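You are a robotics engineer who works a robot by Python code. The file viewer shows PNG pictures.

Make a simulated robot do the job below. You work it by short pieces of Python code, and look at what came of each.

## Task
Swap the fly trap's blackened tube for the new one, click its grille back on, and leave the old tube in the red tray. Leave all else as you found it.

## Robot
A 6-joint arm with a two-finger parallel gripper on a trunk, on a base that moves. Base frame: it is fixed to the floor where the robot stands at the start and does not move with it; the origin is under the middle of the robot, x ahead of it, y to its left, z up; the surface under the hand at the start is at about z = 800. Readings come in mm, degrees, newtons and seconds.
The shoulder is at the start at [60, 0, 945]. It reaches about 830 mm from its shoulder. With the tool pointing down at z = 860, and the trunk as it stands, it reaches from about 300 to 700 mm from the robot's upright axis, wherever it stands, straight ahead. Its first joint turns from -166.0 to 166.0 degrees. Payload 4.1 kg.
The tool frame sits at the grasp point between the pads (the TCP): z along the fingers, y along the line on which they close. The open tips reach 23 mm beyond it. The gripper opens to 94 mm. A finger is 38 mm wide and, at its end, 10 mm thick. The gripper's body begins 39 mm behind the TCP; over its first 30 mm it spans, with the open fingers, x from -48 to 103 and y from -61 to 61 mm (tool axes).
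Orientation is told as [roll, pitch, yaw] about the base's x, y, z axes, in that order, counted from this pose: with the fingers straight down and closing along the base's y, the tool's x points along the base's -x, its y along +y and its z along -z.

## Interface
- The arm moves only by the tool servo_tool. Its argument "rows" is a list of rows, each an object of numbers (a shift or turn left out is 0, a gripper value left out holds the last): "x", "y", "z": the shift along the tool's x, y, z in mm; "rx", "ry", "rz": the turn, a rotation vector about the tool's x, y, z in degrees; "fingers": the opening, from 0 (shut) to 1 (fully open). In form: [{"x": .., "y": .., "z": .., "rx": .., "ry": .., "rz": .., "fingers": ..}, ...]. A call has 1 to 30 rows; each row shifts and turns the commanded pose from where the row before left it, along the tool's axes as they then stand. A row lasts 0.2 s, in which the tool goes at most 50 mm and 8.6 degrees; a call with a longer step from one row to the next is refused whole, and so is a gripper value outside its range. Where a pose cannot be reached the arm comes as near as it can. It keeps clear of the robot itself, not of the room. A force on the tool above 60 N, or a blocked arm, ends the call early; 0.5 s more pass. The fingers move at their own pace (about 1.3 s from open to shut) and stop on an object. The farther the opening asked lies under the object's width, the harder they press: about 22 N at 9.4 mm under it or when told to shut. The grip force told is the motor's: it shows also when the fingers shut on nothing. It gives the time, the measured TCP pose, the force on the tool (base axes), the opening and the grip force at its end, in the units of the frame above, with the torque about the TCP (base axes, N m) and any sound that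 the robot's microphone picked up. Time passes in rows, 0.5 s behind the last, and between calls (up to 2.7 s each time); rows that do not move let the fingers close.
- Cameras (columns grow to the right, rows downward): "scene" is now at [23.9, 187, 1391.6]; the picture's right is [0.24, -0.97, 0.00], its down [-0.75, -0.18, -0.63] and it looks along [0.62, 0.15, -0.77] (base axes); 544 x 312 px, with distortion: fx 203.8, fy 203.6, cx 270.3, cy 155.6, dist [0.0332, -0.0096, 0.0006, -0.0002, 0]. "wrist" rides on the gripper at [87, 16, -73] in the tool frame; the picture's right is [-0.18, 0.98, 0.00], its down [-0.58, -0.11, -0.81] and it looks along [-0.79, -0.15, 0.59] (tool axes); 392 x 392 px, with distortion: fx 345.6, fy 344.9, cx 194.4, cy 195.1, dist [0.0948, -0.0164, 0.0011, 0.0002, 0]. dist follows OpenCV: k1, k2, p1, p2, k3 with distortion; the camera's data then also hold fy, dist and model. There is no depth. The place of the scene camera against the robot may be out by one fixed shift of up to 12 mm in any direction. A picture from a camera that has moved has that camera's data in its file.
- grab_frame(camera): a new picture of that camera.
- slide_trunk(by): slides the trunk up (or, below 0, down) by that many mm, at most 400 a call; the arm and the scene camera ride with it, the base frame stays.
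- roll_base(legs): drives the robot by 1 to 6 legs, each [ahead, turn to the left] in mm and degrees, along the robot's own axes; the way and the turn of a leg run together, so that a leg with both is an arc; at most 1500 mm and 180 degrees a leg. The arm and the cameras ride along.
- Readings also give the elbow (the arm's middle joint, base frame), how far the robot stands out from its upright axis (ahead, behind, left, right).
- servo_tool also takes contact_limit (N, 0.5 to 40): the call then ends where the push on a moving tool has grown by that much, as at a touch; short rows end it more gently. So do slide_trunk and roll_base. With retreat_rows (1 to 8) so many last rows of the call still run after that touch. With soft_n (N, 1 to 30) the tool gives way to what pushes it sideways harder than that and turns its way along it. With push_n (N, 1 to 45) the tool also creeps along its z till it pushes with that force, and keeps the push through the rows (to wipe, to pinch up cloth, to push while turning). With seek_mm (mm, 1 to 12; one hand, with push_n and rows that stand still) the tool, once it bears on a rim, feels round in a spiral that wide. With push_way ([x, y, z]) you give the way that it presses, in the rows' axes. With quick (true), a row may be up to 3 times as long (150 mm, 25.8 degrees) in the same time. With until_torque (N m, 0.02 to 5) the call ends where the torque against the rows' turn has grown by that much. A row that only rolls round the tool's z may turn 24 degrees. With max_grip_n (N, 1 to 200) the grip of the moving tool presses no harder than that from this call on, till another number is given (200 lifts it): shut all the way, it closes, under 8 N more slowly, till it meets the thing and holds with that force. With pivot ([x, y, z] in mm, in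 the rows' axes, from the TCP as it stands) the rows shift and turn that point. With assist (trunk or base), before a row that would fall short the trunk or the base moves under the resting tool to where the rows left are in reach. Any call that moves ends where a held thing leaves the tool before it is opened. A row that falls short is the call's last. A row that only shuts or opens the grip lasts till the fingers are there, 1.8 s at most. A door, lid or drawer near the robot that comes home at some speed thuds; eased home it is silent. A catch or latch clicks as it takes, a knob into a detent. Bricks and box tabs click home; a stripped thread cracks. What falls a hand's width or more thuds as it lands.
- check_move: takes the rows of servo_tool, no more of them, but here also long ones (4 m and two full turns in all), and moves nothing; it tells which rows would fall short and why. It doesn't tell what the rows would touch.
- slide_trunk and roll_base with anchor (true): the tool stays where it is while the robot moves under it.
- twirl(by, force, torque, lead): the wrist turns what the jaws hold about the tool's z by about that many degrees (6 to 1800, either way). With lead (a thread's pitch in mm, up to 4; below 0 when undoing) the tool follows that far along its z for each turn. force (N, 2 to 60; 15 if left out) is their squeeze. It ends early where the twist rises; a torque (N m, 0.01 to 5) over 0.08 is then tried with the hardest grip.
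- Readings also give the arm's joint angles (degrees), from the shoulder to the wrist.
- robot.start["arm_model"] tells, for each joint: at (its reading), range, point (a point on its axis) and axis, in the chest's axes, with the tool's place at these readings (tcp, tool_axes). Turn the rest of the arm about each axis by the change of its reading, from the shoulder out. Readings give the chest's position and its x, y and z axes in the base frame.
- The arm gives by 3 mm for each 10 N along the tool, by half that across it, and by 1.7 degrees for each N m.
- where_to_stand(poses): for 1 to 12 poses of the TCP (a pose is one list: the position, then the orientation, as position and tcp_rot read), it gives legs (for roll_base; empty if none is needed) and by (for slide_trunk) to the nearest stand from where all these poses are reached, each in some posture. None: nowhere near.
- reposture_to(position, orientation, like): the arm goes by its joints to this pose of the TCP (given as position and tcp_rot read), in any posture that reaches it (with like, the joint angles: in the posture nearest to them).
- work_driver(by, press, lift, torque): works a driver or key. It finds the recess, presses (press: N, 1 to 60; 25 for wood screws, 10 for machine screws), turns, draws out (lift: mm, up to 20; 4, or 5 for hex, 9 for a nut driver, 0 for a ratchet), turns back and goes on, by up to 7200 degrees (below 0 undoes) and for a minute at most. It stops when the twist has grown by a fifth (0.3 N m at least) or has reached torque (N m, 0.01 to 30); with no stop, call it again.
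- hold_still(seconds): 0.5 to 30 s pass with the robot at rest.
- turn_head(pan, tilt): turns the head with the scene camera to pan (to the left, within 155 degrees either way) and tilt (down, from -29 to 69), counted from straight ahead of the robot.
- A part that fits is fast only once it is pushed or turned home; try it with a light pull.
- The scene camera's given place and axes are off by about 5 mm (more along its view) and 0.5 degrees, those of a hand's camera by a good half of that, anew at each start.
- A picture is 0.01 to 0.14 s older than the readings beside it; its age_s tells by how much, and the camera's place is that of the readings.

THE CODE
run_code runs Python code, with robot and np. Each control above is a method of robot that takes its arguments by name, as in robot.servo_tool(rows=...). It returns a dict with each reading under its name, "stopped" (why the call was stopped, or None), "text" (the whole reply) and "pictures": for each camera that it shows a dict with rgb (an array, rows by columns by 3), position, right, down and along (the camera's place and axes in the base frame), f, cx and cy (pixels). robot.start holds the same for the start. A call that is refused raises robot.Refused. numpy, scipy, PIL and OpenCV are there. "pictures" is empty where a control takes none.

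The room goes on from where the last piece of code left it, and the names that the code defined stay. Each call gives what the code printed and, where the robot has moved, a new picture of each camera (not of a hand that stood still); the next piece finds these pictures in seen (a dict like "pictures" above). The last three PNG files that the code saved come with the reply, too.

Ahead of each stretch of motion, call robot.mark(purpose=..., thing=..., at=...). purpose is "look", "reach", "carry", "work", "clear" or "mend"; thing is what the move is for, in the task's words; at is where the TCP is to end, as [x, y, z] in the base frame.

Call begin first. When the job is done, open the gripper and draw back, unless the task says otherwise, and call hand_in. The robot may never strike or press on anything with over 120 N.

Request:
begin()

```text
The code runs in /workdir/runs/start0.
t: 0.0
position: [414.6, 264.3, 1006.2]
tcp_rot: [0.0, 0.0, 0.0]
wrist_force: [-0.5, -0.1, -1.1]
ft_torque: [0.04, -0.02, 0.03]
opening: 94.0
finger_force: 0.1
joint angles: [-36.8, 13.4, 0.0, 92.6, 0.0, 74.0, 36.8]
elbow: [144.6, 63.1, 1240.4]
trunk travel left (down, up): [-375.0, 215.0]
robot x, y, heading: [3.2, -5.4, 0.0]
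stands out: [466.0, 255.0, 325.0, 268.0]
chest position: [0.3, 0.1, 945.2]
chest axes: [[1.0, 0.0, 0.0], [0.0, 1.0, -0.0001], [0.0, 0.0001, 1.0]]
head pan, tilt: [13.7, 50.6]
at 0 s; pictures: scene, wrist
```

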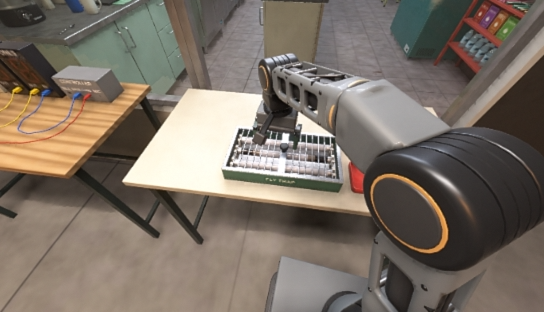

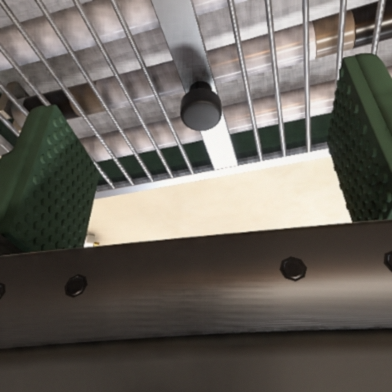

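```python
import cv2, json
from PIL import Image
print(robot.start.keys())
for k,v in robot.start.items():
    if k!='pictures' and k!='text': print(k, v)
for c,p in robot.start['pictures'].items():
    print(c,{k:v for k,v in p.items() if k!='rgb'})
def save(img,name,s=3,box=None):
    if box: img=img[box[1]:box[3],box[0]:box[2]]
    im=cv2.resize(img,None,fx=s,fy=s,interpolation=cv2.INTER_CUBIC)
    Image.fromarray(im).save(name)
P0=robot.start['pictures']
save(P0['scene']['rgb'],'a.png',3)
save(P0['scene']['rgb'],'b.png',8,(200,100,380,210))
save(P0['wrist']['rgb'],'c.png',3)
```

```text
dict_keys(['stopped', 'text', 't', 'position', 'tcp_rot', 'wrist_force', 'ft_torque', 'opening', 'finger_force', 'joint angles', 'elbow', 'trunk travel left (down, up)', 'robot x, y, heading', 'stands out', 'chest position', 'chest axes', 'head pan, tilt', 'pictures', 'arm_model'])
stopped None
t 0.0
position [414.6, 264.3, 1006.2]
tcp_rot [0.0, 0.0, 0.0]
wrist_force [-0.5, -0.1, -1.1]
ft_torque [0.04, -0.02, 0.03]
opening 94.0
finger_force 0.1
joint angles [-36.8, 13.4, 0.0, 92.6, 0.0, 74.0, 36.8]
elbow [144.6, 63.1, 1240.4]
trunk travel left (down, up) [-375.0, 215.0]
robot x, y, heading [3.2, -5.4, 0.0]
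stands out [466.0, 255.0, 325.0, 268.0]
chest position [0.3, 0.1, 945.2]
chest axes [[1.0, 0.0, 0.0], [0.0, 1.0, -0.0001], [0.0, 0.0001, 1.0]]
head pan, tilt [13.7, 50.6]
arm_model {'at': [-36.76, 13.42, 0.0, 92.57, 0.0, 74.01, 36.76], 'range': [[-164.0, 164.0], [-84.0, 118.0], [0.0, 0.0], [2.0, 147.0], [-164.0, 164.0], [-115.0, 115.0], [-172.0, 172.0]], 'point': [[60.0, -0.1, -161.8], [60.0, -0.1, -0.9], [77.4, 12.9, 90.2], [146.3, 64.3, 294.3], [237.3, 132.3, 299.4], [413.7, 264.1, 236.4], [413.7, 264.1, 166.4]], 'axis': [[0.0, 0.0001, -1.0], [-0.5985, 0.8011, 0.0001], [0.0, 0.0, 0.0], [-0.5985, 0.8011, 0.0001], [0.7701, 0.5754, -0.2754], [-0.5985, 0.8011, 0.0001], [0.0, 0.0001, -1.0]], 'slides': [False, False, False, False, False, False, False], 'tcp': [413.7, 264.1, 59.4], 'tool_axes': [[-1.0, -0.0001, 0.0], [-0.0001, 1.0, 0.0001], [0.0, 0.0001, -1.0]]}
scene {'position': array([  23.9,  187. , 1391.6]), 'right': array([ 2.364e-01, -9.717e-01,  1.000e-04]), 'down': array([-0.7508, -0.1827, -0.6348]), 'along': array([ 0.6168,  0.15  , -0.7727]), 'f': 203.8, 'cx': 270.3, 'cy': 155.6, 'fy': 203.6, 'dist': array([ 0.0332, -0.0096,  0.0006, -0.0002,  0.    ]), 'model': 'radial', 'age_s': 0.017}
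wrist {'position': array([ 327. ,  280.5, 1079. ]), 'right': array([1.846e-01, 9.828e-01, 7.000e-04]), 'down': array([ 0.5817, -0.1099,  0.8059]), 'along': array([ 0.7921, -0.1484, -0.592 ]), 'f': 345.6, 'cx': 194.4, 'cy': 195.1, 'fy': 344.9, 'dist': array([ 0.0948, -0.0164,  0.0011,  0.0002,  0.    ]), 'model': 'radial', 'age_s': 0.039}
at 0 s; pictures: a.png, b.png, c.png
```

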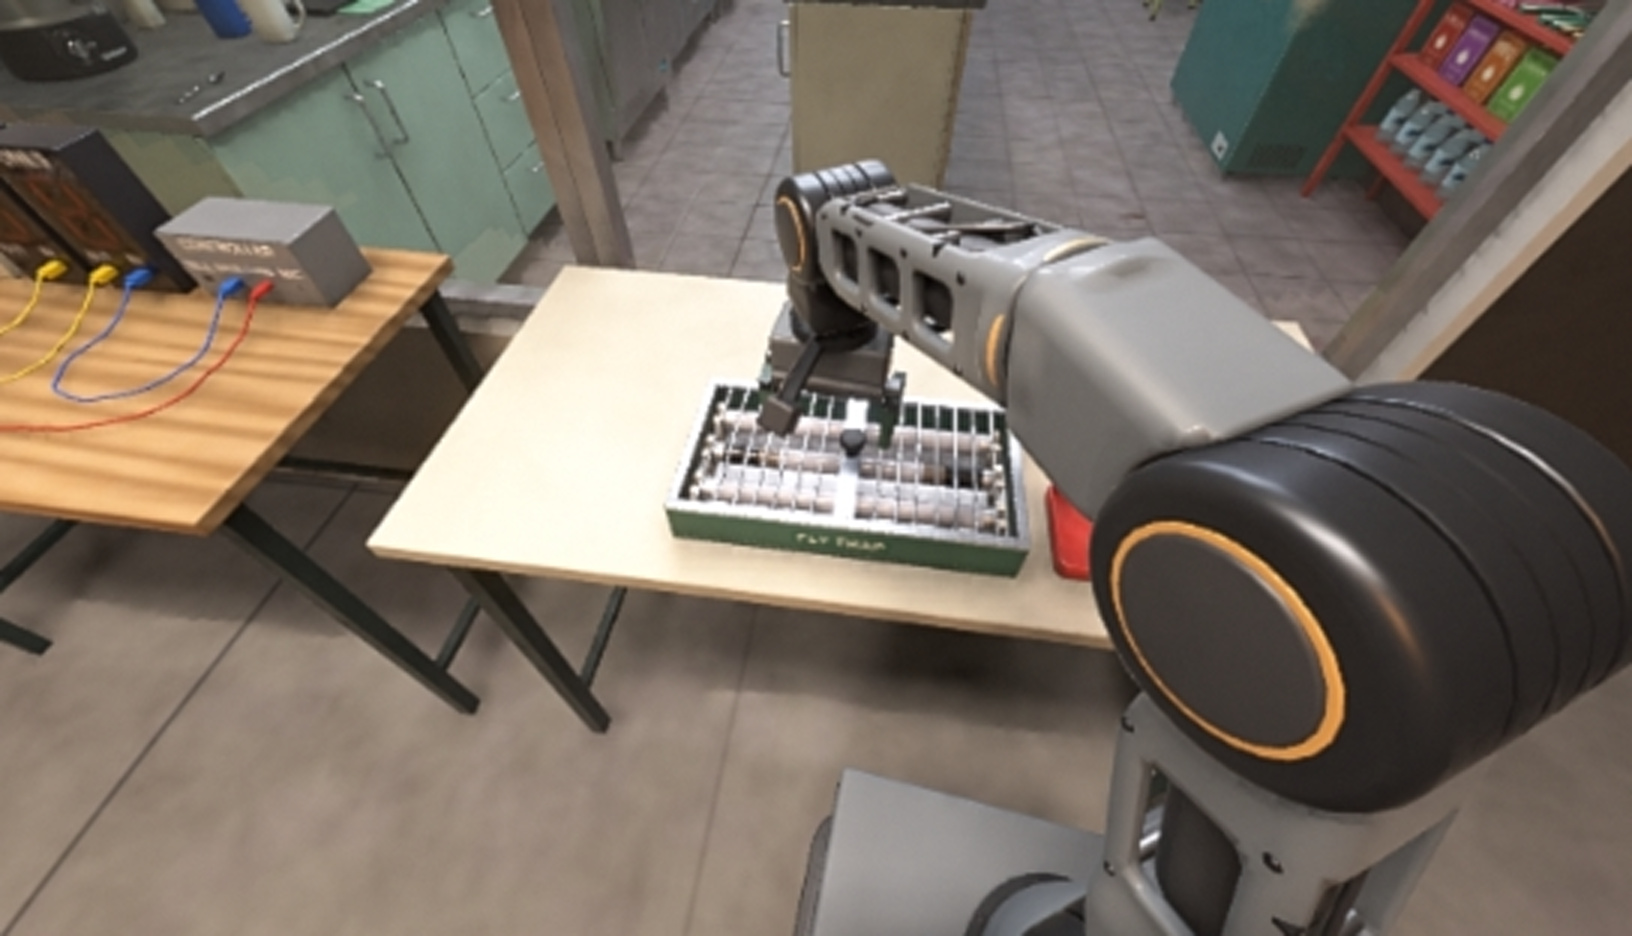

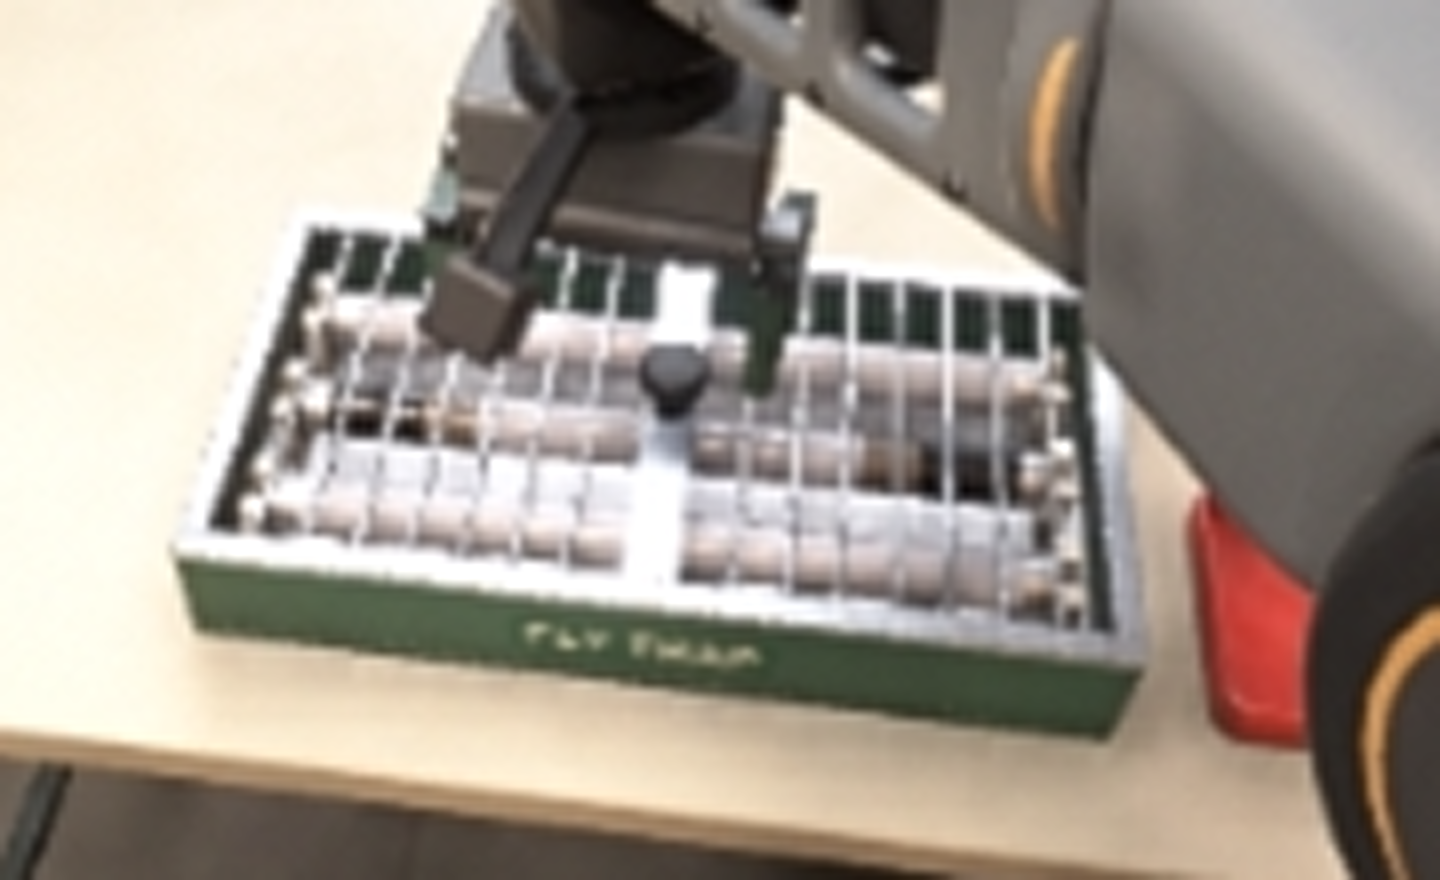

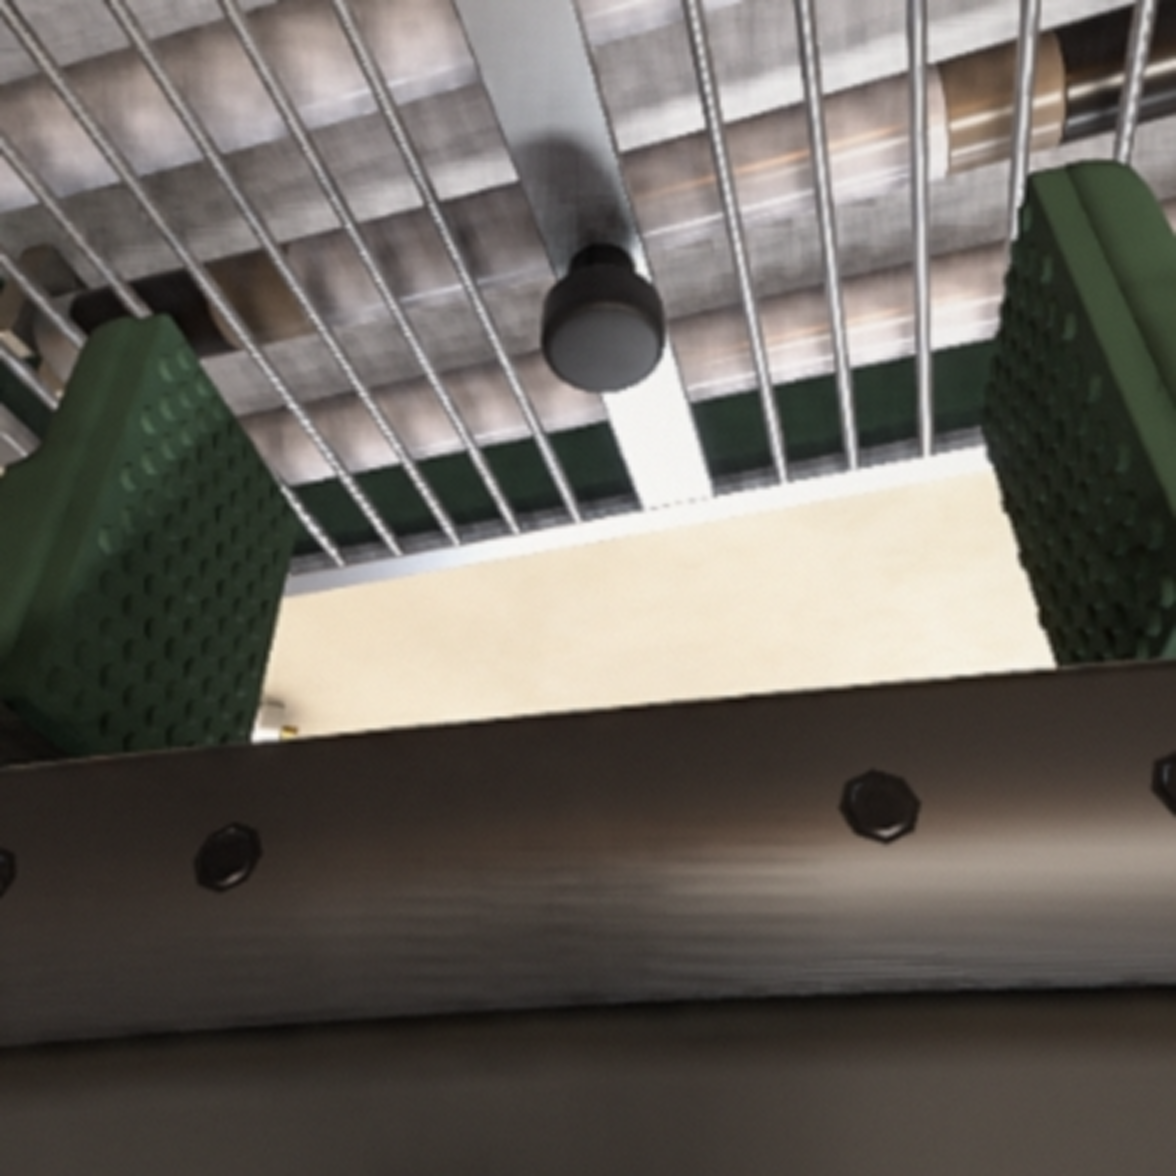

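```python
from scipy.spatial.transform import Rotation as Rot
def K_(p): return np.array([[p['f'],0,p['cx']],[0,p.get('fy',p['f']),p['cy']],[0,0,1.]])
def Rc(p):
    R=np.array([p['right'],p['down'],p['along']],float)
    U,S,Vt=np.linalg.svd(R); return U@Vt
def ray(p,u,v):
    n=cv2.undistortPoints(np.array([[[u,v]]],float),K_(p),np.array(p['dist'],float))[0,0]
    d=Rc(p).T@np.array([n[0],n[1],1.]); return np.array(p['position'],float),d/np.linalg.norm(d)
def onz(p,u,v,z):
    o,d=ray(p,u,v); return o+d*(z-o[2])/d[2]
def proj(p,P):
    P=np.atleast_2d(np.array(P,float)); Q=(P-np.array(p['position']))@Rc(p).T
    uv,_=cv2.projectPoints(Q,np.zeros(3),np.zeros(3),K_(p),np.array(p['dist'],float)); return uv[:,0]
def tri(obs):
    A=np.zeros((3,3));b=np.zeros(3);R=[]
    for p,u,v in obs:
        o,d=ray(p,u,v);M=np.eye(3)-np.outer(d,d);A+=M;b+=M@o;R.append((o,M))
    X=np.linalg.solve(A,b); return X,[round(float(np.linalg.norm(M@(X-o))),1) for o,M in R]
def px(x,y,s,box=(0,0)): return ((x+.5)/s-.5+box[0],(y+.5)/s-.5+box[1])
np.set_printoptions(precision=1,suppress=True)
S=P0['scene'];W=P0['wrist']
print('knob',tri([(S,*px(675,368,8,(200,100))),(W,*px(603,346,3))]))
print('bar far end',tri([(S,*px(690,268,8,(200,100))),(W,*px(678,505,3))]))
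for z in (850,860,870):
    print(z,[onz(S,*px(x,y,8,(200,100)),z) for x,y in [(172,548),(1145,668),(298,208)]])
for z in (800,):
    print(z,[onz(S,*px(x,y,8,(200,100)),z) for x,y in [(195,630),(1108,740),(1225,740),(1192,510)]])
    print('table',[onz(S,*px(x,y,3),z) for x,y in [(368,543),(565,267),(1110,640),(1298,323)]])
    print('new tube end',onz(W,*px(270,722,3),812))
def ortho(p,z,xr,yr,res=0.5):
    xs=np.arange(xr[1],xr[0],-res); ys=np.arange(yr[1],yr[0],-res)
    X,Y=np.meshgrid(xs,ys,indexing='ij')
    P=np.stack([X.ravel(),Y.ravel(),np.full(X.size,z)],1)
    Q=(P-np.array(p['position']))@Rc(p).T
    x=Q[:,0]/Q[:,2];y=Q[:,1]/Q[:,2];r2=x*x+y*y;k1,k2,p1,p2,k3=p['dist']
    f=1+k1*r2+k2*r2*r2
    u=p['f']*(x*f+2*p1*x*y+p2*(r2+2*x*x))+p['cx']; v=p['fy']*(y*f+p1*(r2+2*y*y)+2*p2*x*y)+p['cy']
    bad=(Q[:,2]<=0)|(r2>3); u[bad]=-10;v[bad]=-10
    im=cv2.remap(p['rgb'],u.reshape(X.shape).astype('f4'),v.reshape(X.shape).astype('f4'),cv2.INTER_CUBIC)
    return im
def grid(im,xr,yr,res,step=50):
    im=im.copy()
    for x in np.arange(np.ceil(xr[0]/step)*step,xr[1],step):
        r=int(round((xr[1]-x)/res)); cv2.line(im,(0,r),(14,r),(0,0,255),1); cv2.putText(im,str(int(x)),(16,r+4),0,0.4,(0,0,255),1)
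        for y in np.arange(np.ceil(yr[0]/step)*step,yr[1],step):
            c=int(round((yr[1]-y)/res)); cv2.drawMarker(im,(c,r),(0,0,255),cv2.MARKER_CROSS,5,1)
    for y in np.arange(np.ceil(yr[0]/step)*step,yr[1],step):
        c=int(round((yr[1]-y)/res)); cv2.line(im,(c,0),(c,10),(0,0,255),1); cv2.putText(im,str(int(y)),(c-10,22),0,0.4,(0,0,255),1)
    return im
def so(p,z,xr,yr,name,res=0.5,step=50):
    Image.fromarray(grid(ortho(p,z,xr,yr,res),xr,yr,res,step)).save(name)
so(S,860,(300,700),(-50,550),'a.png')
so(W,860,(300,700),(-50,550),'b.png')
```

```text
knob (array([500.6, 253. , 869.1]), [3.6, 3.6])
bar far end (array([569.8, 261.9, 864.2]), [5.3, 5.3])
850 [array([367., 436., 850.]), array([402.5,  49.3, 850. ]), array([573. , 455.2, 850. ])]
860 [array([360.6, 431.4, 860. ]), array([395.5,  51.8, 860. ]), array([562.9, 450.2, 860. ])]
870 [array([354.3, 426.8, 870. ]), array([388.5,  54.4, 870. ]), array([552.8, 445.3, 870. ])]
800 [array([360.4, 432.7, 800. ]), array([398.8,  50.6, 800. ]), array([410.2,   4.6, 800. ]), array([528.1,  17.4, 800. ])]
table [array([272.5, 759.9, 800. ]), array([826.3, 813.4, 800. ]), array([348.7, -43.7, 800. ]), array([ 949.4, -350.1,  800. ])]
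new tube end [771.7  30.  812. ]
at 0 s; pictures: a.png, b.png
```

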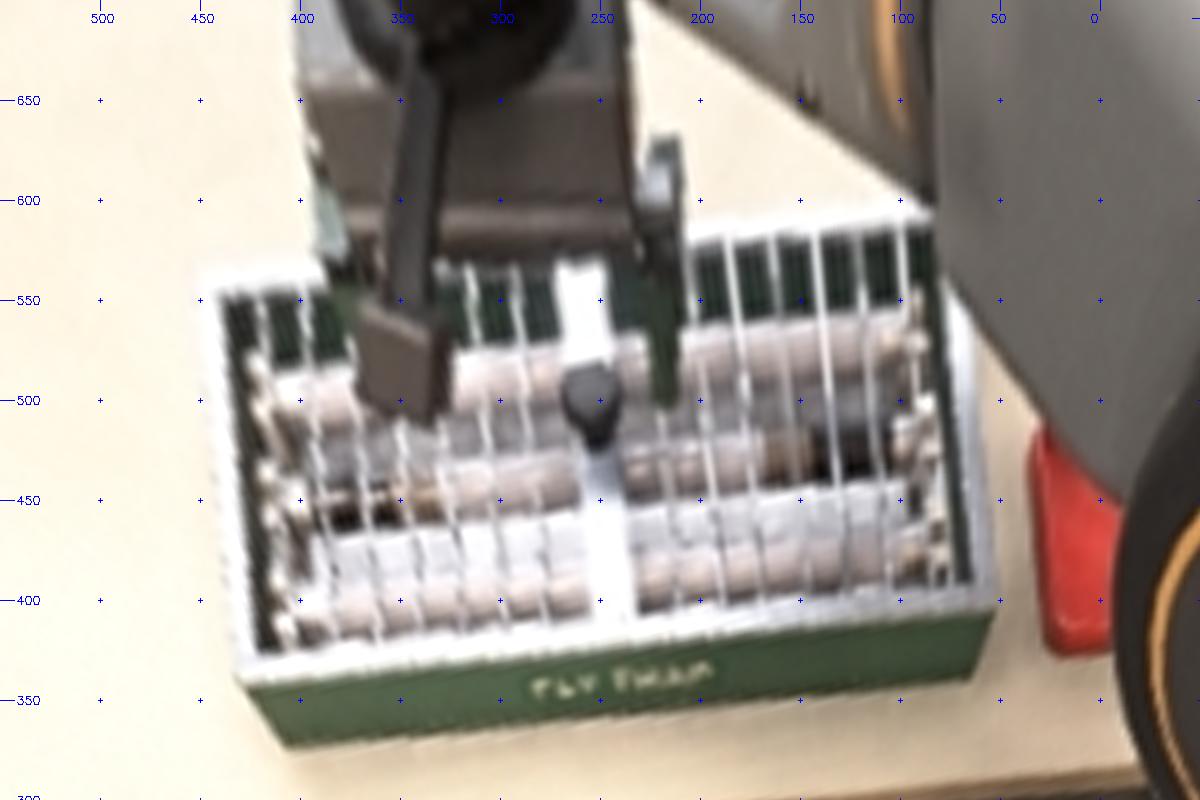

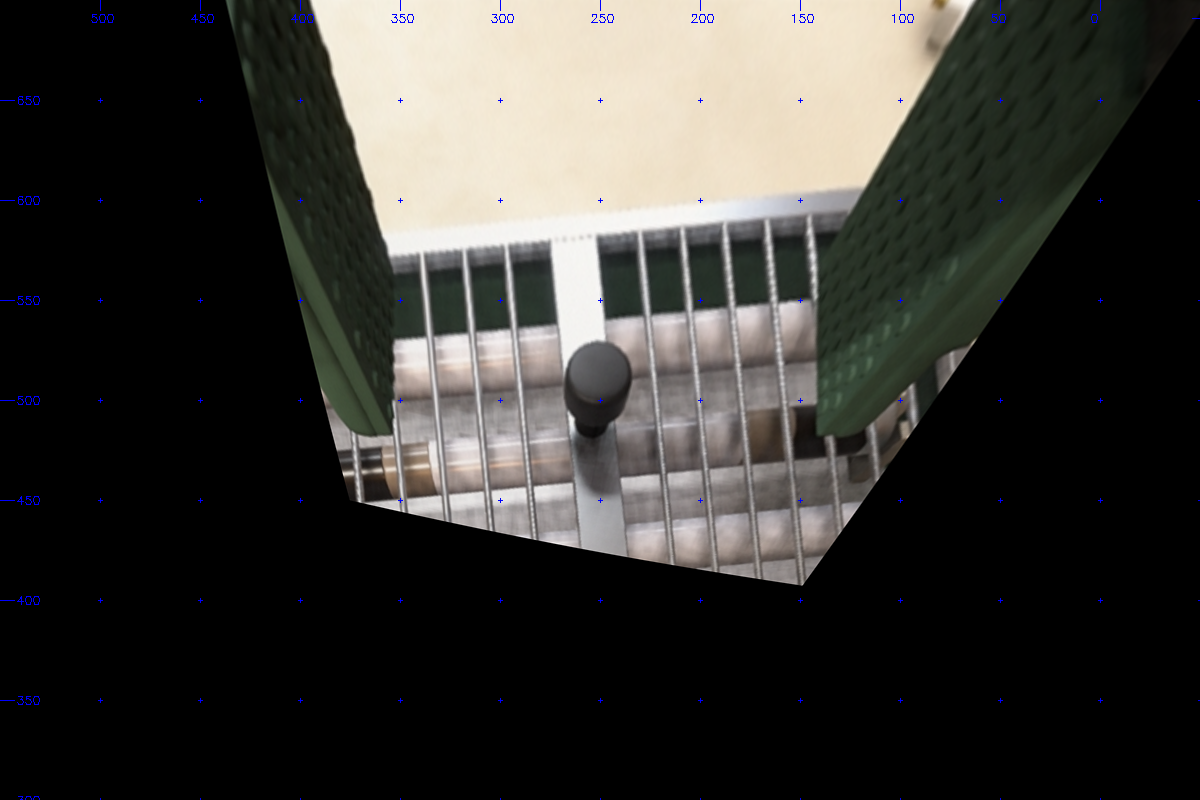

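```python
robot.mark(purpose="look",thing="red tray, new tube and table edge",at=[414.6,264.3,1006.2])
r=robot.turn_head(pan=-8,tilt=62)
print(r['text'])
S1=robot.grab_frame(camera='scene')['pictures']['scene']
print({k:v for k,v in S1.items() if k!='rgb'})
save(S1['rgb'],'a.png',3)
```

```text
t: 1.2
position: [414.6, 264.4, 1006.1]
tcp_rot: [0.0, 0.0, 0.0]
wrist_force: [0.5, 0.8, 0.6]
ft_torque: [0.03, 0.01, 0.0]
opening: 94.0
finger_force: 0.1
joint angles: [-36.8, 13.4, 0.0, 92.6, 0.0, 74.0, 36.8]
elbow: [146.8, 67.5, 1241.8]
trunk travel left (down, up): [-375.0, 215.0]
robot x, y, heading: [3.2, -5.4, 0.0]
stands out: [466.0, 255.0, 325.0, 268.0]
chest position: [0.3, 0.1, 945.2]
chest axes: [[1.0, 0.0, 0.0], [0.0, 1.0, -0.0001], [0.0, 0.0001, 1.0]]
head pan, tilt: [-8.0, 61.9]
{'position': array([  11.1,  156.6, 1376. ]), 'right': array([-0.1, -1. ,  0. ]), 'down': array([-0.9,  0.1, -0.5]), 'along': array([ 0.5, -0.1, -0.9]), 'f': 203.8, 'cx': 270.3, 'cy': 155.6, 'fy': 203.6, 'dist': array([ 0., -0.,  0., -0.,  0.]), 'model': 'radial', 'age_s': 0.028}
at 1 s; pictures: scene, wrist, a.png
```

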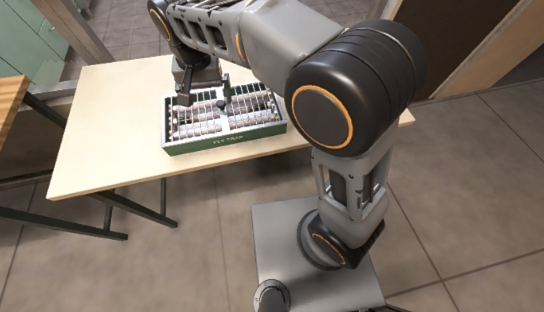

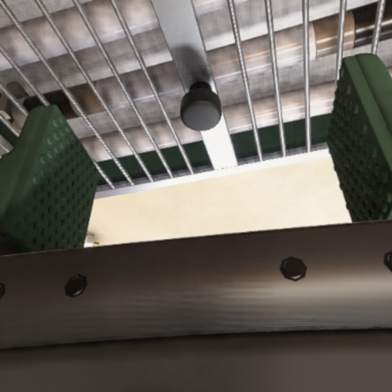

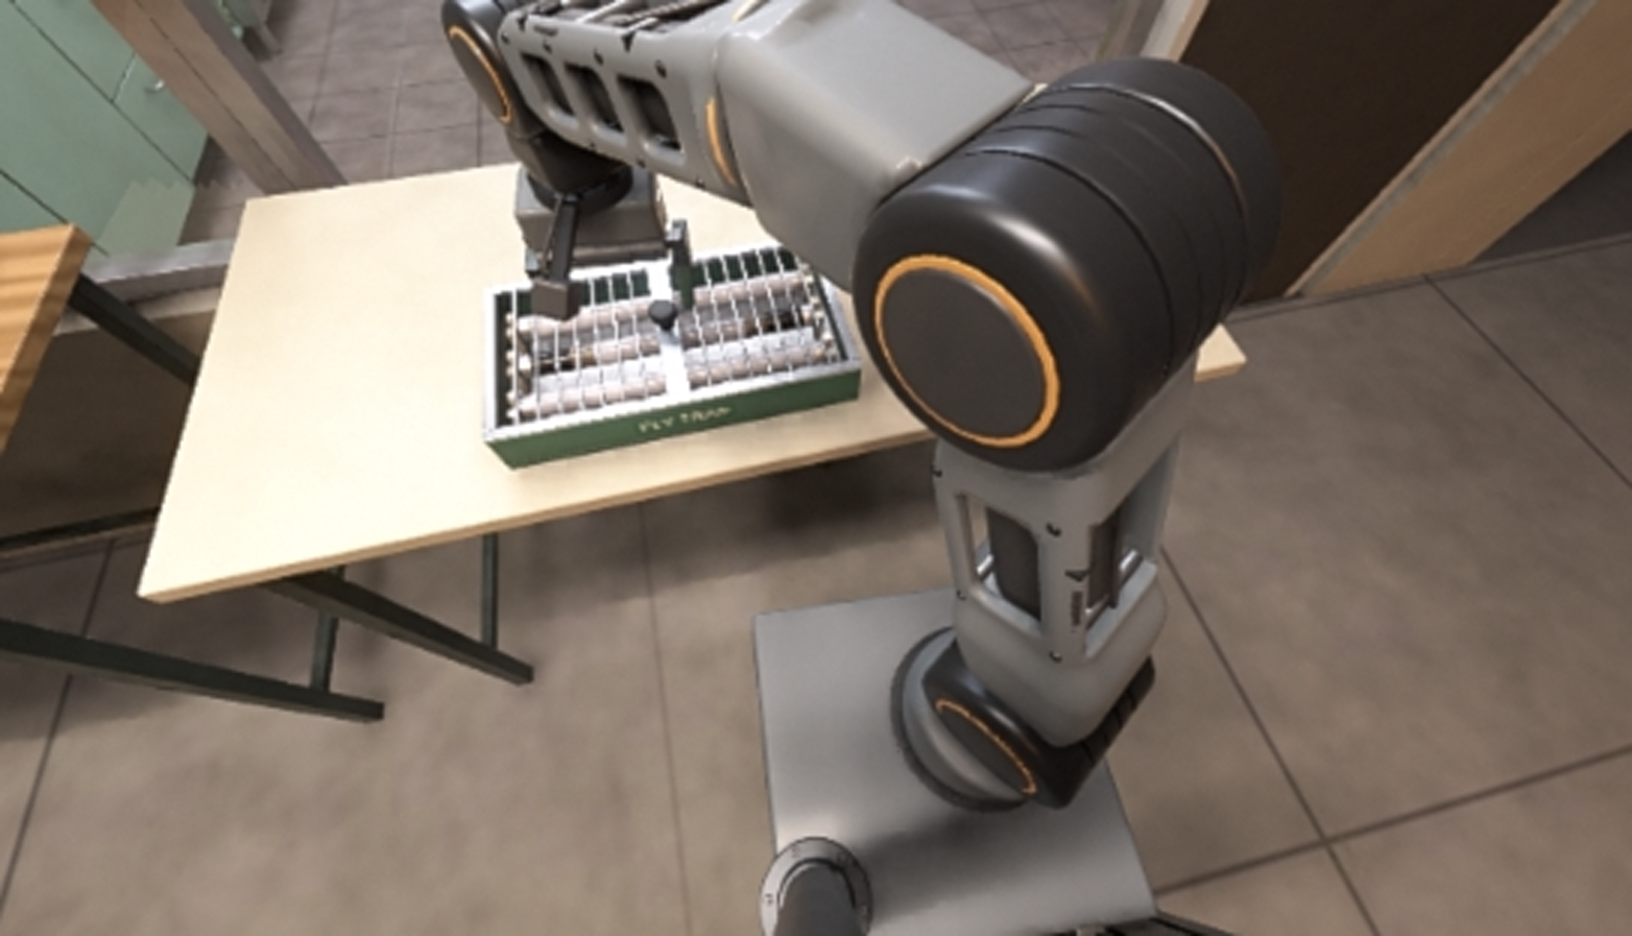

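```python
print('plate corner',tri([(S,*px(848,770,3)),(S1,*px(754,616,3))]))
for z in (770,783,790):
    print(z,onz(S,*px(848,770,3),z),[onz(S1,*px(x,y,3),z) for x,y in [(754,616),(950,590),(1105,762),(1155,910)]])
print('table',[onz(S1,*px(x,y,3),800) for x,y in [(137,595),(247,199),(1245,360),(930,428)]])
print('trap bottom',[onz(S1,*px(x,y,3),800) for x,y in [(512,468),(858,400)]])
so(S1,800,(-100,1000),(-550,900),'a.png',res=1.2,step=100)
for pose in ([786,-127,815,0,0,0],[715,290,850,0,0,0]):
    print(robot.where_to_stand(poses=[pose])['text'])
print(robot.where_to_stand(poses=[[786,-127,815,0,0,0],[715,290,850,0,0,0],[786,-127,930,0,0,0],[715,290,950,0,0,0],[480,-100,830,0,0,0],[480,250,830,0,30,5],[480,250,830,0,-30,5]])['text'])
```

```text
plate corner (array([163.9, 189.1, 810.7]), [0.6, 0.6])
770 [174.3 188.9 770. ] [array([174.2, 191.7, 770. ]), array([173.2,  -7.3, 770. ]), array([   3.3, -104.2,  770. ]), array([-102.9, -104.2,  770. ])]
783 [171.1 188.9 783. ] [array([170.7, 191. , 783. ]), array([169.7,  -3.8, 783. ]), array([  3.5, -98.6, 783. ]), array([-100.5,  -98.6,  783. ])]
790 [169.5 188.9 790. ] [array([168.8, 190.6, 790. ]), array([167.8,  -1.9, 790. ]), array([  3.6, -95.6, 790. ]), array([-99.2, -95.6, 790. ])]
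table [array([269.7, 760. , 800. ]), array([831.5, 814.3, 800. ]), array([ 386.9, -404. ,  800. ]), array([347. , -22.3, 800. ])]
trap bottom [array([359.6, 428.7, 800. ]), array([394.9,  50. , 800. ])]
legs: [[0.0, -18.4], [237.2, 0.0], [0.0, 18.4]]
by: -100.0
legs: [[0.0, 18.4], [237.2, 0.0], [0.0, -18.4]]
by: -100.0
legs: [[375.0, 0.0], [0.0, 15.0]]
by: -200.0
at 1 s; pictures: scene, wrist, a.png
```

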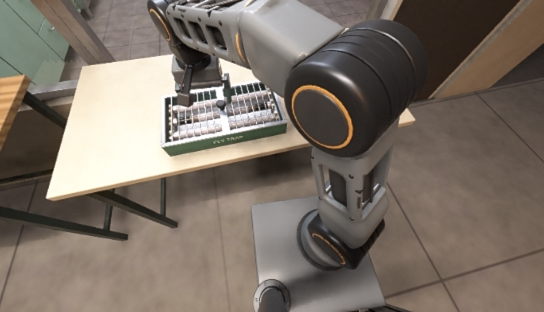

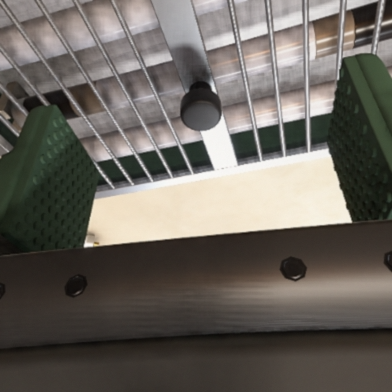

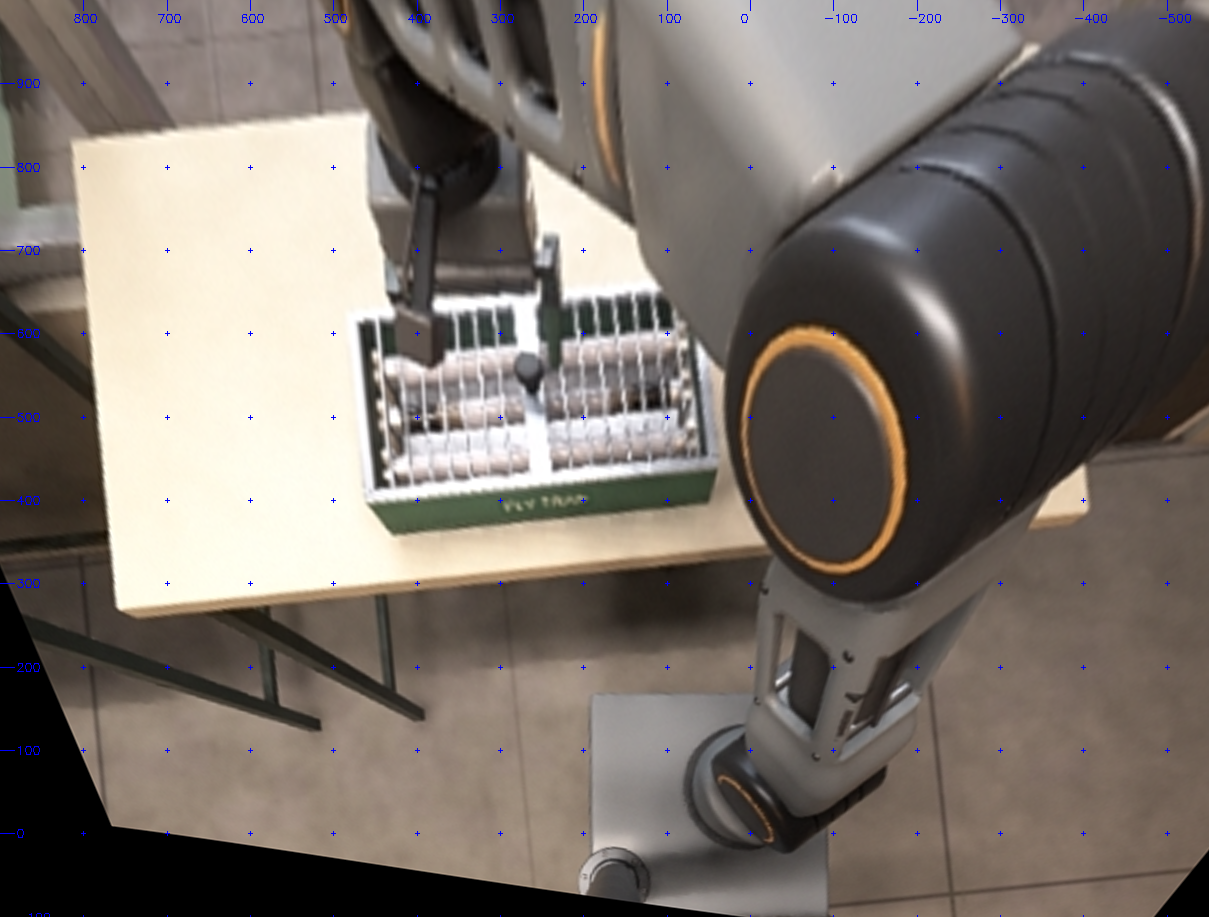

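```python
AM=robot.start['arm_model']
from scipy.optimize import least_squares
J=[0,1,3,4,5,6]
def fk(q7):
    R=np.eye(3);t=np.zeros(3);pts=[]
    for i in J:
        a=np.array(AM['axis'][i]);a=a/np.linalg.norm(a);p=np.array(AM['point'][i])
        pts.append(R@p+t)
        Ri=Rot.from_rotvec(a*np.radians(q7[i]-AM['at'][i])).as_matrix()
        t=t+R@(p-Ri@p);R=R@Ri
    return R@np.array(AM['tcp'])+t, R@np.array(AM['tool_axes']).T, pts
R0=np.diag([-1.,1,-1])
def rpy2R(r): return Rot.from_euler('xyz',r,degrees=True).as_matrix()@R0
def R2rpy(R): return Rot.from_matrix(R@R0.T).as_euler('xyz',degrees=True)
def ik(p,R,chest,head=0,q0=None):
    Rh=Rot.from_euler('z',head,degrees=True).as_matrix()
    pc=Rh.T@(np.array(p)-np.array(chest));Rl=Rh.T@R
    q0=np.array(AM['at'] if q0 is None else q0,float)
    lo=np.array([AM['range'][i][0] for i in J]);hi=np.array([AM['range'][i][1] for i in J])
    def f(x):
        q=np.zeros(7);q[J]=x;P,Rr,_=fk(q)
        return np.r_[P-pc,200*Rot.from_matrix(Rr@Rl.T).as_rotvec()]
    s=least_squares(f,np.clip(q0[J],lo+.01,hi-.01),bounds=(lo,hi));q=np.zeros(7);q[J]=s.x
    return q,round(float(np.linalg.norm(s.fun)),1)
for cx in (100,120):
  for cz in (945,1000):
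    print(cx,cz)
    for p,r in [([786,-127,815],[0,0,95]),([786,-127,815],[0,0,-85]),([786,-127,920],[0,0,-85]),([715,270,825],[0,0,5]),([715,270,920],[0,0,5]),([490,575,825],[0,0,95]),([480,-100,830],[0,0,-85])]:
        print('  ',p,r,*ik(p,rpy2R(r),[cx,0,cz]))
```

```text
100 945
   [786, -127, 815] [0, 0, 95] [  11.5   67.4    0.    35.2   -0.    77.3 -106.5] 0.0
   [786, -127, 815] [0, 0, -85] [11.5 67.4  0.  35.2 -0.  77.3 73.5] 0.0
   [786, -127, 920] [0, 0, -85] [11.5 69.9  0.  12.8 -0.  96.8 73.5] 2.9
   [715, 270, 825] [0, 0, 5] [-26.   59.    0.   49.4  -0.   71.6  21. ] 0.0
   [715, 270, 920] [0, 0, 5] [-26.   55.8   0.   39.1  -0.   85.1  21. ] 0.0
   [490, 575, 825] [0, 0, 95] [-60.2  78.4   0.   12.8  -0.   87.1 -34.8] 9.4
   [480, -100, 830] [0, 0, -85] [ 17.3  10.6   0.  129.9  -0.   39.4  67.7] 0.0
100 1000
   [786, -127, 815] [0, 0, 95] [  11.5   71.6    0.    36.8   -0.    71.7 -106.5] 0.0
   [786, -127, 815] [0, 0, -85] [11.5 71.6  0.  36.8 -0.  71.7 73.5] 0.0
   [786, -127, 920] [0, 0, -85] [11.5 66.1  0.  29.4 -0.  84.6 73.5] 0.0
   [715, 270, 825] [0, 0, 5] [-26.   63.3   0.   50.9  -0.   65.8  21. ] 0.0
   [715, 270, 920] [0, 0, 5] [-26.   56.8   0.   46.5  -0.   76.7  21. ] 0.0
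   [490, 575, 825] [0, 0, 95] [-60.2  83.1   0.   12.8  -0.   82.7 -34.8] 7.5
   [480, -100, 830] [0, 0, -85] [ 17.3  19.2   0.  131.1  -0.   29.6  67.7] 0.0
120 945
   [786, -127, 815] [0, 0, 95] [  11.8   60.2    0.    48.8   -0.    70.9 -106.8] 0.0
   [786, -127, 815] [0, 0, -85] [11.8 60.2  0.  48.8 -0.  71.  73.2] 0.0
   [786, -127, 920] [0, 0, -85] [11.8 56.6  0.  37.6 -0.  85.8 73.2] 0.0
   [715, 270, 825] [0, 0, 5] [-26.8  54.2   0.   58.3  -0.   67.5  21.8] 0.0
   [715, 270, 920] [0, 0, 5] [-26.8  49.6   0.   50.2  -0.   80.2  21.8] 0.0
   [490, 575, 825] [0, 0, 95] [-61.7  78.3   0.   12.8  -0.   88.5 -33.3] 2.2
   [480, -100, 830] [0, 0, -85] [ 18.4   7.8   0.  133.7  -0.   38.4  66.6] 0.0
120 1000
   [786, -127, 815] [0, 0, 95] [  11.8   64.8    0.    49.9   -0.    65.4 -106.8] 0.0
   [786, -127, 815] [0, 0, -85] [11.8 64.8  0.  49.8 -0.  65.4 73.2] 0.0
   [786, -127, 920] [0, 0, -85] [11.8 57.5  0.  45.3 -0.  77.2 73.2] 0.0
   [715, 270, 825] [0, 0, 5] [-26.8  58.8   0.   59.6  -0.   61.7  21.8] 0.0
   [715, 270, 920] [0, 0, 5] [-26.8  51.7   0.   55.9  -0.   72.4  21.8] 0.0
   [490, 575, 825] [0, 0, 95] [-61.7  83.1   0.   12.8  -0.   84.1 -33.3] 0.2
   [480, -100, 830] [0, 0, -85] [ 18.4  16.9   0.  135.   -0.   28.1  66.6] 0.0
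at 1 s; pictures: none, as the robot has not moved
```

```python
robot.mark(purpose="reach",thing="fly trap's grille",at=[525,264,1006])
r=robot.roll_base(legs=[[110,0]])
print(r['text'])
last=r
def grab(c): return robot.grab_frame(camera=c)['pictures'][c]
S2=grab('scene');W2=grab('wrist')
save(S2['rgb'],'a.png',3); save(W2['rgb'][::-1,::-1],'b.png',3)
```

```text
t: 2.3
position: [527.7, 264.2, 1005.7]
tcp_rot: [0.0, 0.3, 0.0]
wrist_force: [1.3, -0.2, 0.0]
ft_torque: [0.01, 0.07, 0.02]
opening: 94.0
finger_force: 0.0
joint angles: [-36.7, 13.5, 0.0, 92.5, 0.0, 74.1, 36.7]
elbow: [256.6, 64.5, 1240.5]
trunk travel left (down, up): [-375.0, 215.0]
robot x, y, heading: [111.0, 2.0, 0.0]
stands out: [468.0, 255.0, 325.0, 268.0]
chest position: [112.9, -0.4, 946.3]
chest axes: [[1.0, -0.0001, -0.0017], [0.0001, 1.0, -0.0001], [0.0017, 0.0001, 1.0]]
head pan, tilt: [-8.0, 61.9]
at 2 s; pictures: scene, wrist, a.png, b.png
```

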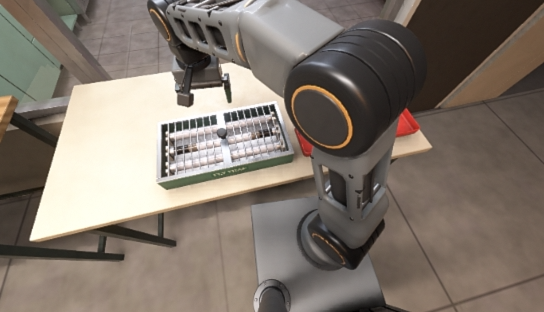

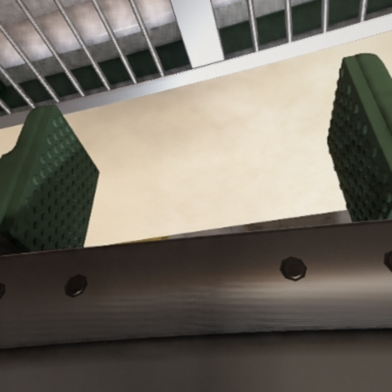

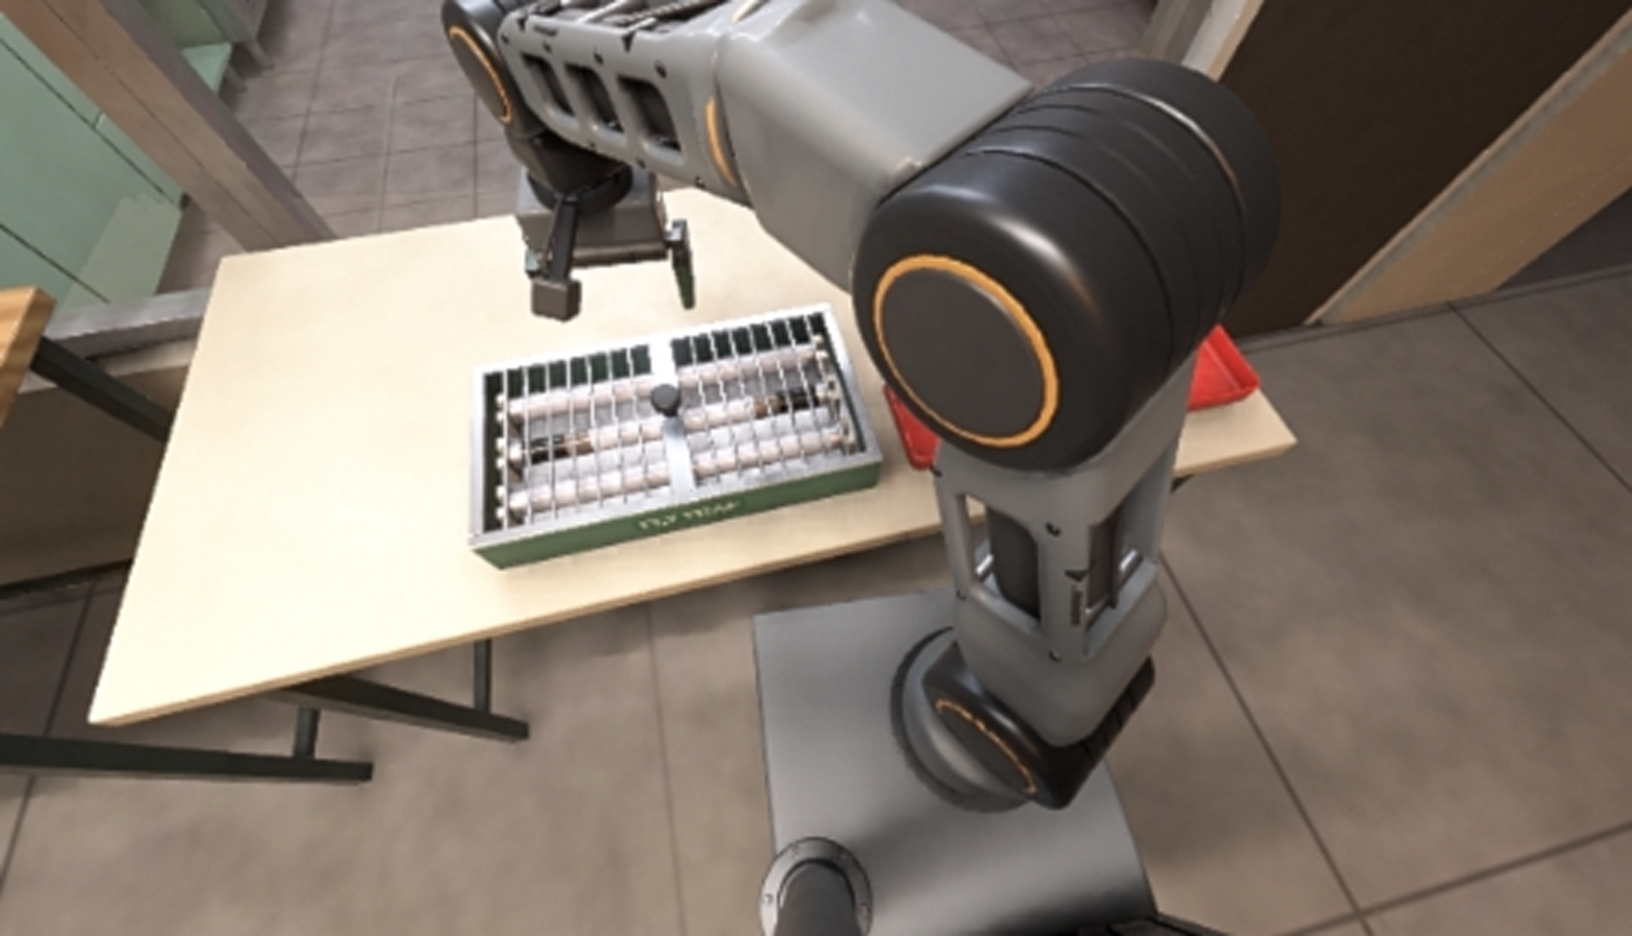

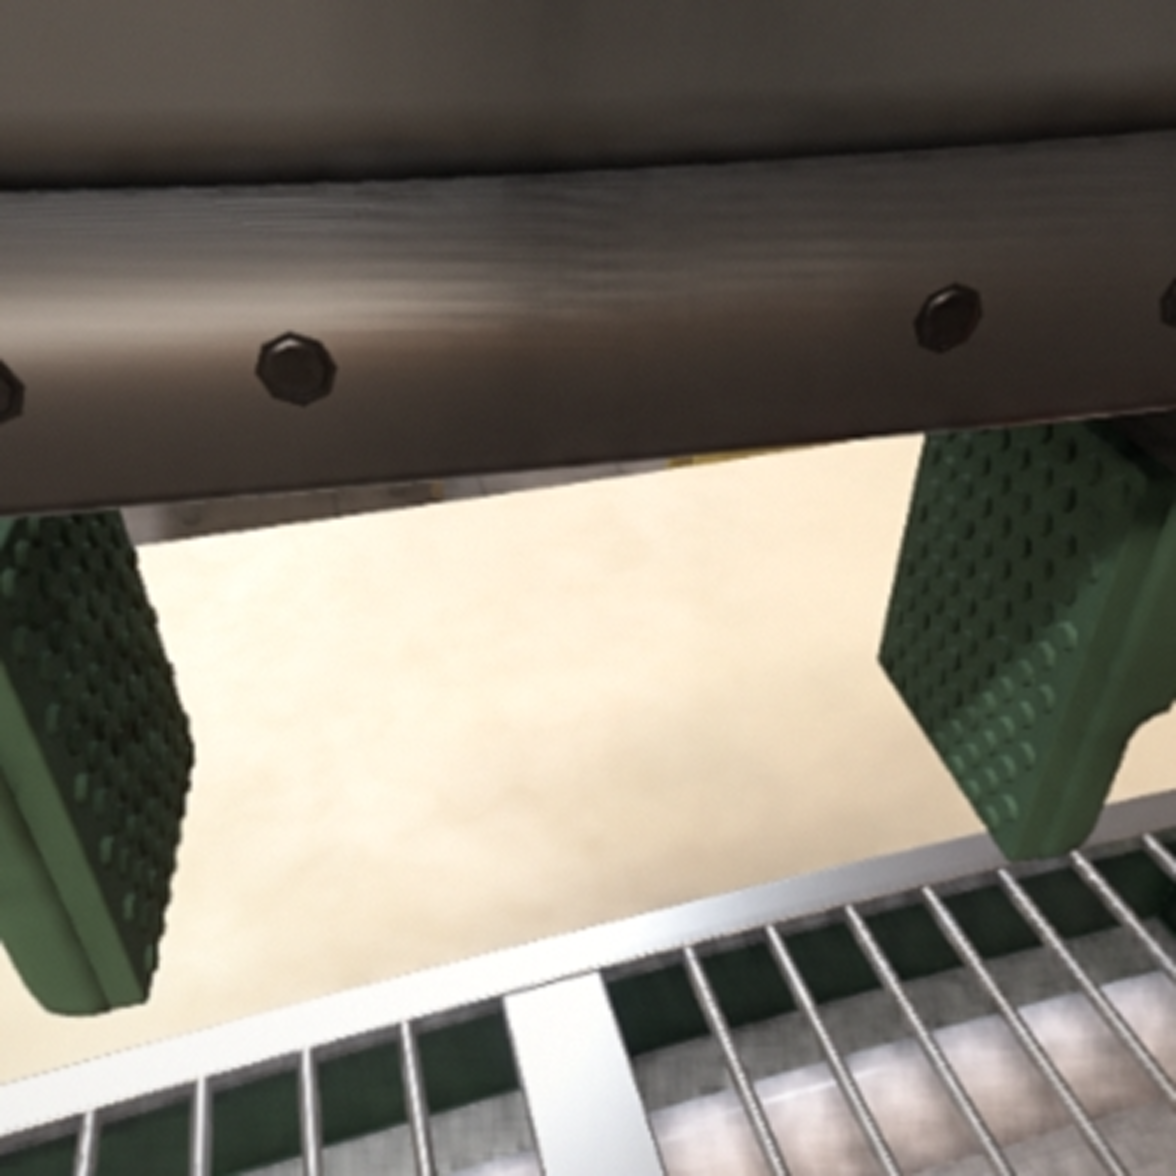

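```python
def pf(x,y,s=3): # pixel in the flipped enlarged wrist picture
    u,v=px(x,y,s); return 391-u,391-v
print('bar far L',tri([(W,*px(714,497,3)),(W2,*pf(503,996))]))
print('bar far R',tri([(W,*px(645,510,3)),(W2,*pf(601,970))]))
print('knob scene',tri([(S1,*px(661,311,3)),(S2,*px(665,397,3))]))
for z in (862,866,870):
    print(z,'corners S2',[onz(S2,*px(x,y,3),z) for x,y in [(470,541),(881,456),(829,304),(472,367)]])
print('tray',[onz(S2,*px(x,y,3),820) for x,y in [(915,468),(888,390),(1258,388),(1222,325)]])
so(W,866,(400,650),(80,400),'a.png',0.3,step=20)
so(W2,866,(400,650),(80,400),'b.png',0.3,step=20)
so(S2,866,(330,630),(0,480),'c.png',0.35,step=50)
```

```text
bar far L (array([582.7, 275. , 858. ]), [0.1, 0.1])
bar far R (array([584.9, 251.9, 858. ]), [0.6, 0.6])
knob scene (array([491.6, 253.5, 870.4]), [0.6, 0.6])
862 corners S2 [array([365.7, 428.9, 862. ]), array([400. ,  50.8, 862. ]), array([597.7,  71.1, 862. ]), array([562.1, 449.6, 862. ])]
866 corners S2 [array([363.9, 426.8, 866. ]), array([397.9,  51.7, 866. ]), array([594.1,  71.8, 866. ]), array([558.8, 447.3, 866. ])]
870 corners S2 [array([362. , 424.6, 870. ]), array([395.7,  52.5, 870. ]), array([590.4,  72.4, 870. ]), array([555.4, 445. , 870. ])]
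tray [array([403.7,  10.3, 820. ]), array([503.4,  18.6, 820. ]), array([ 449.1, -380.3,  820. ]), array([ 538.8, -381.7,  820. ])]
at 2 s; pictures: a.png, b.png, c.png
```

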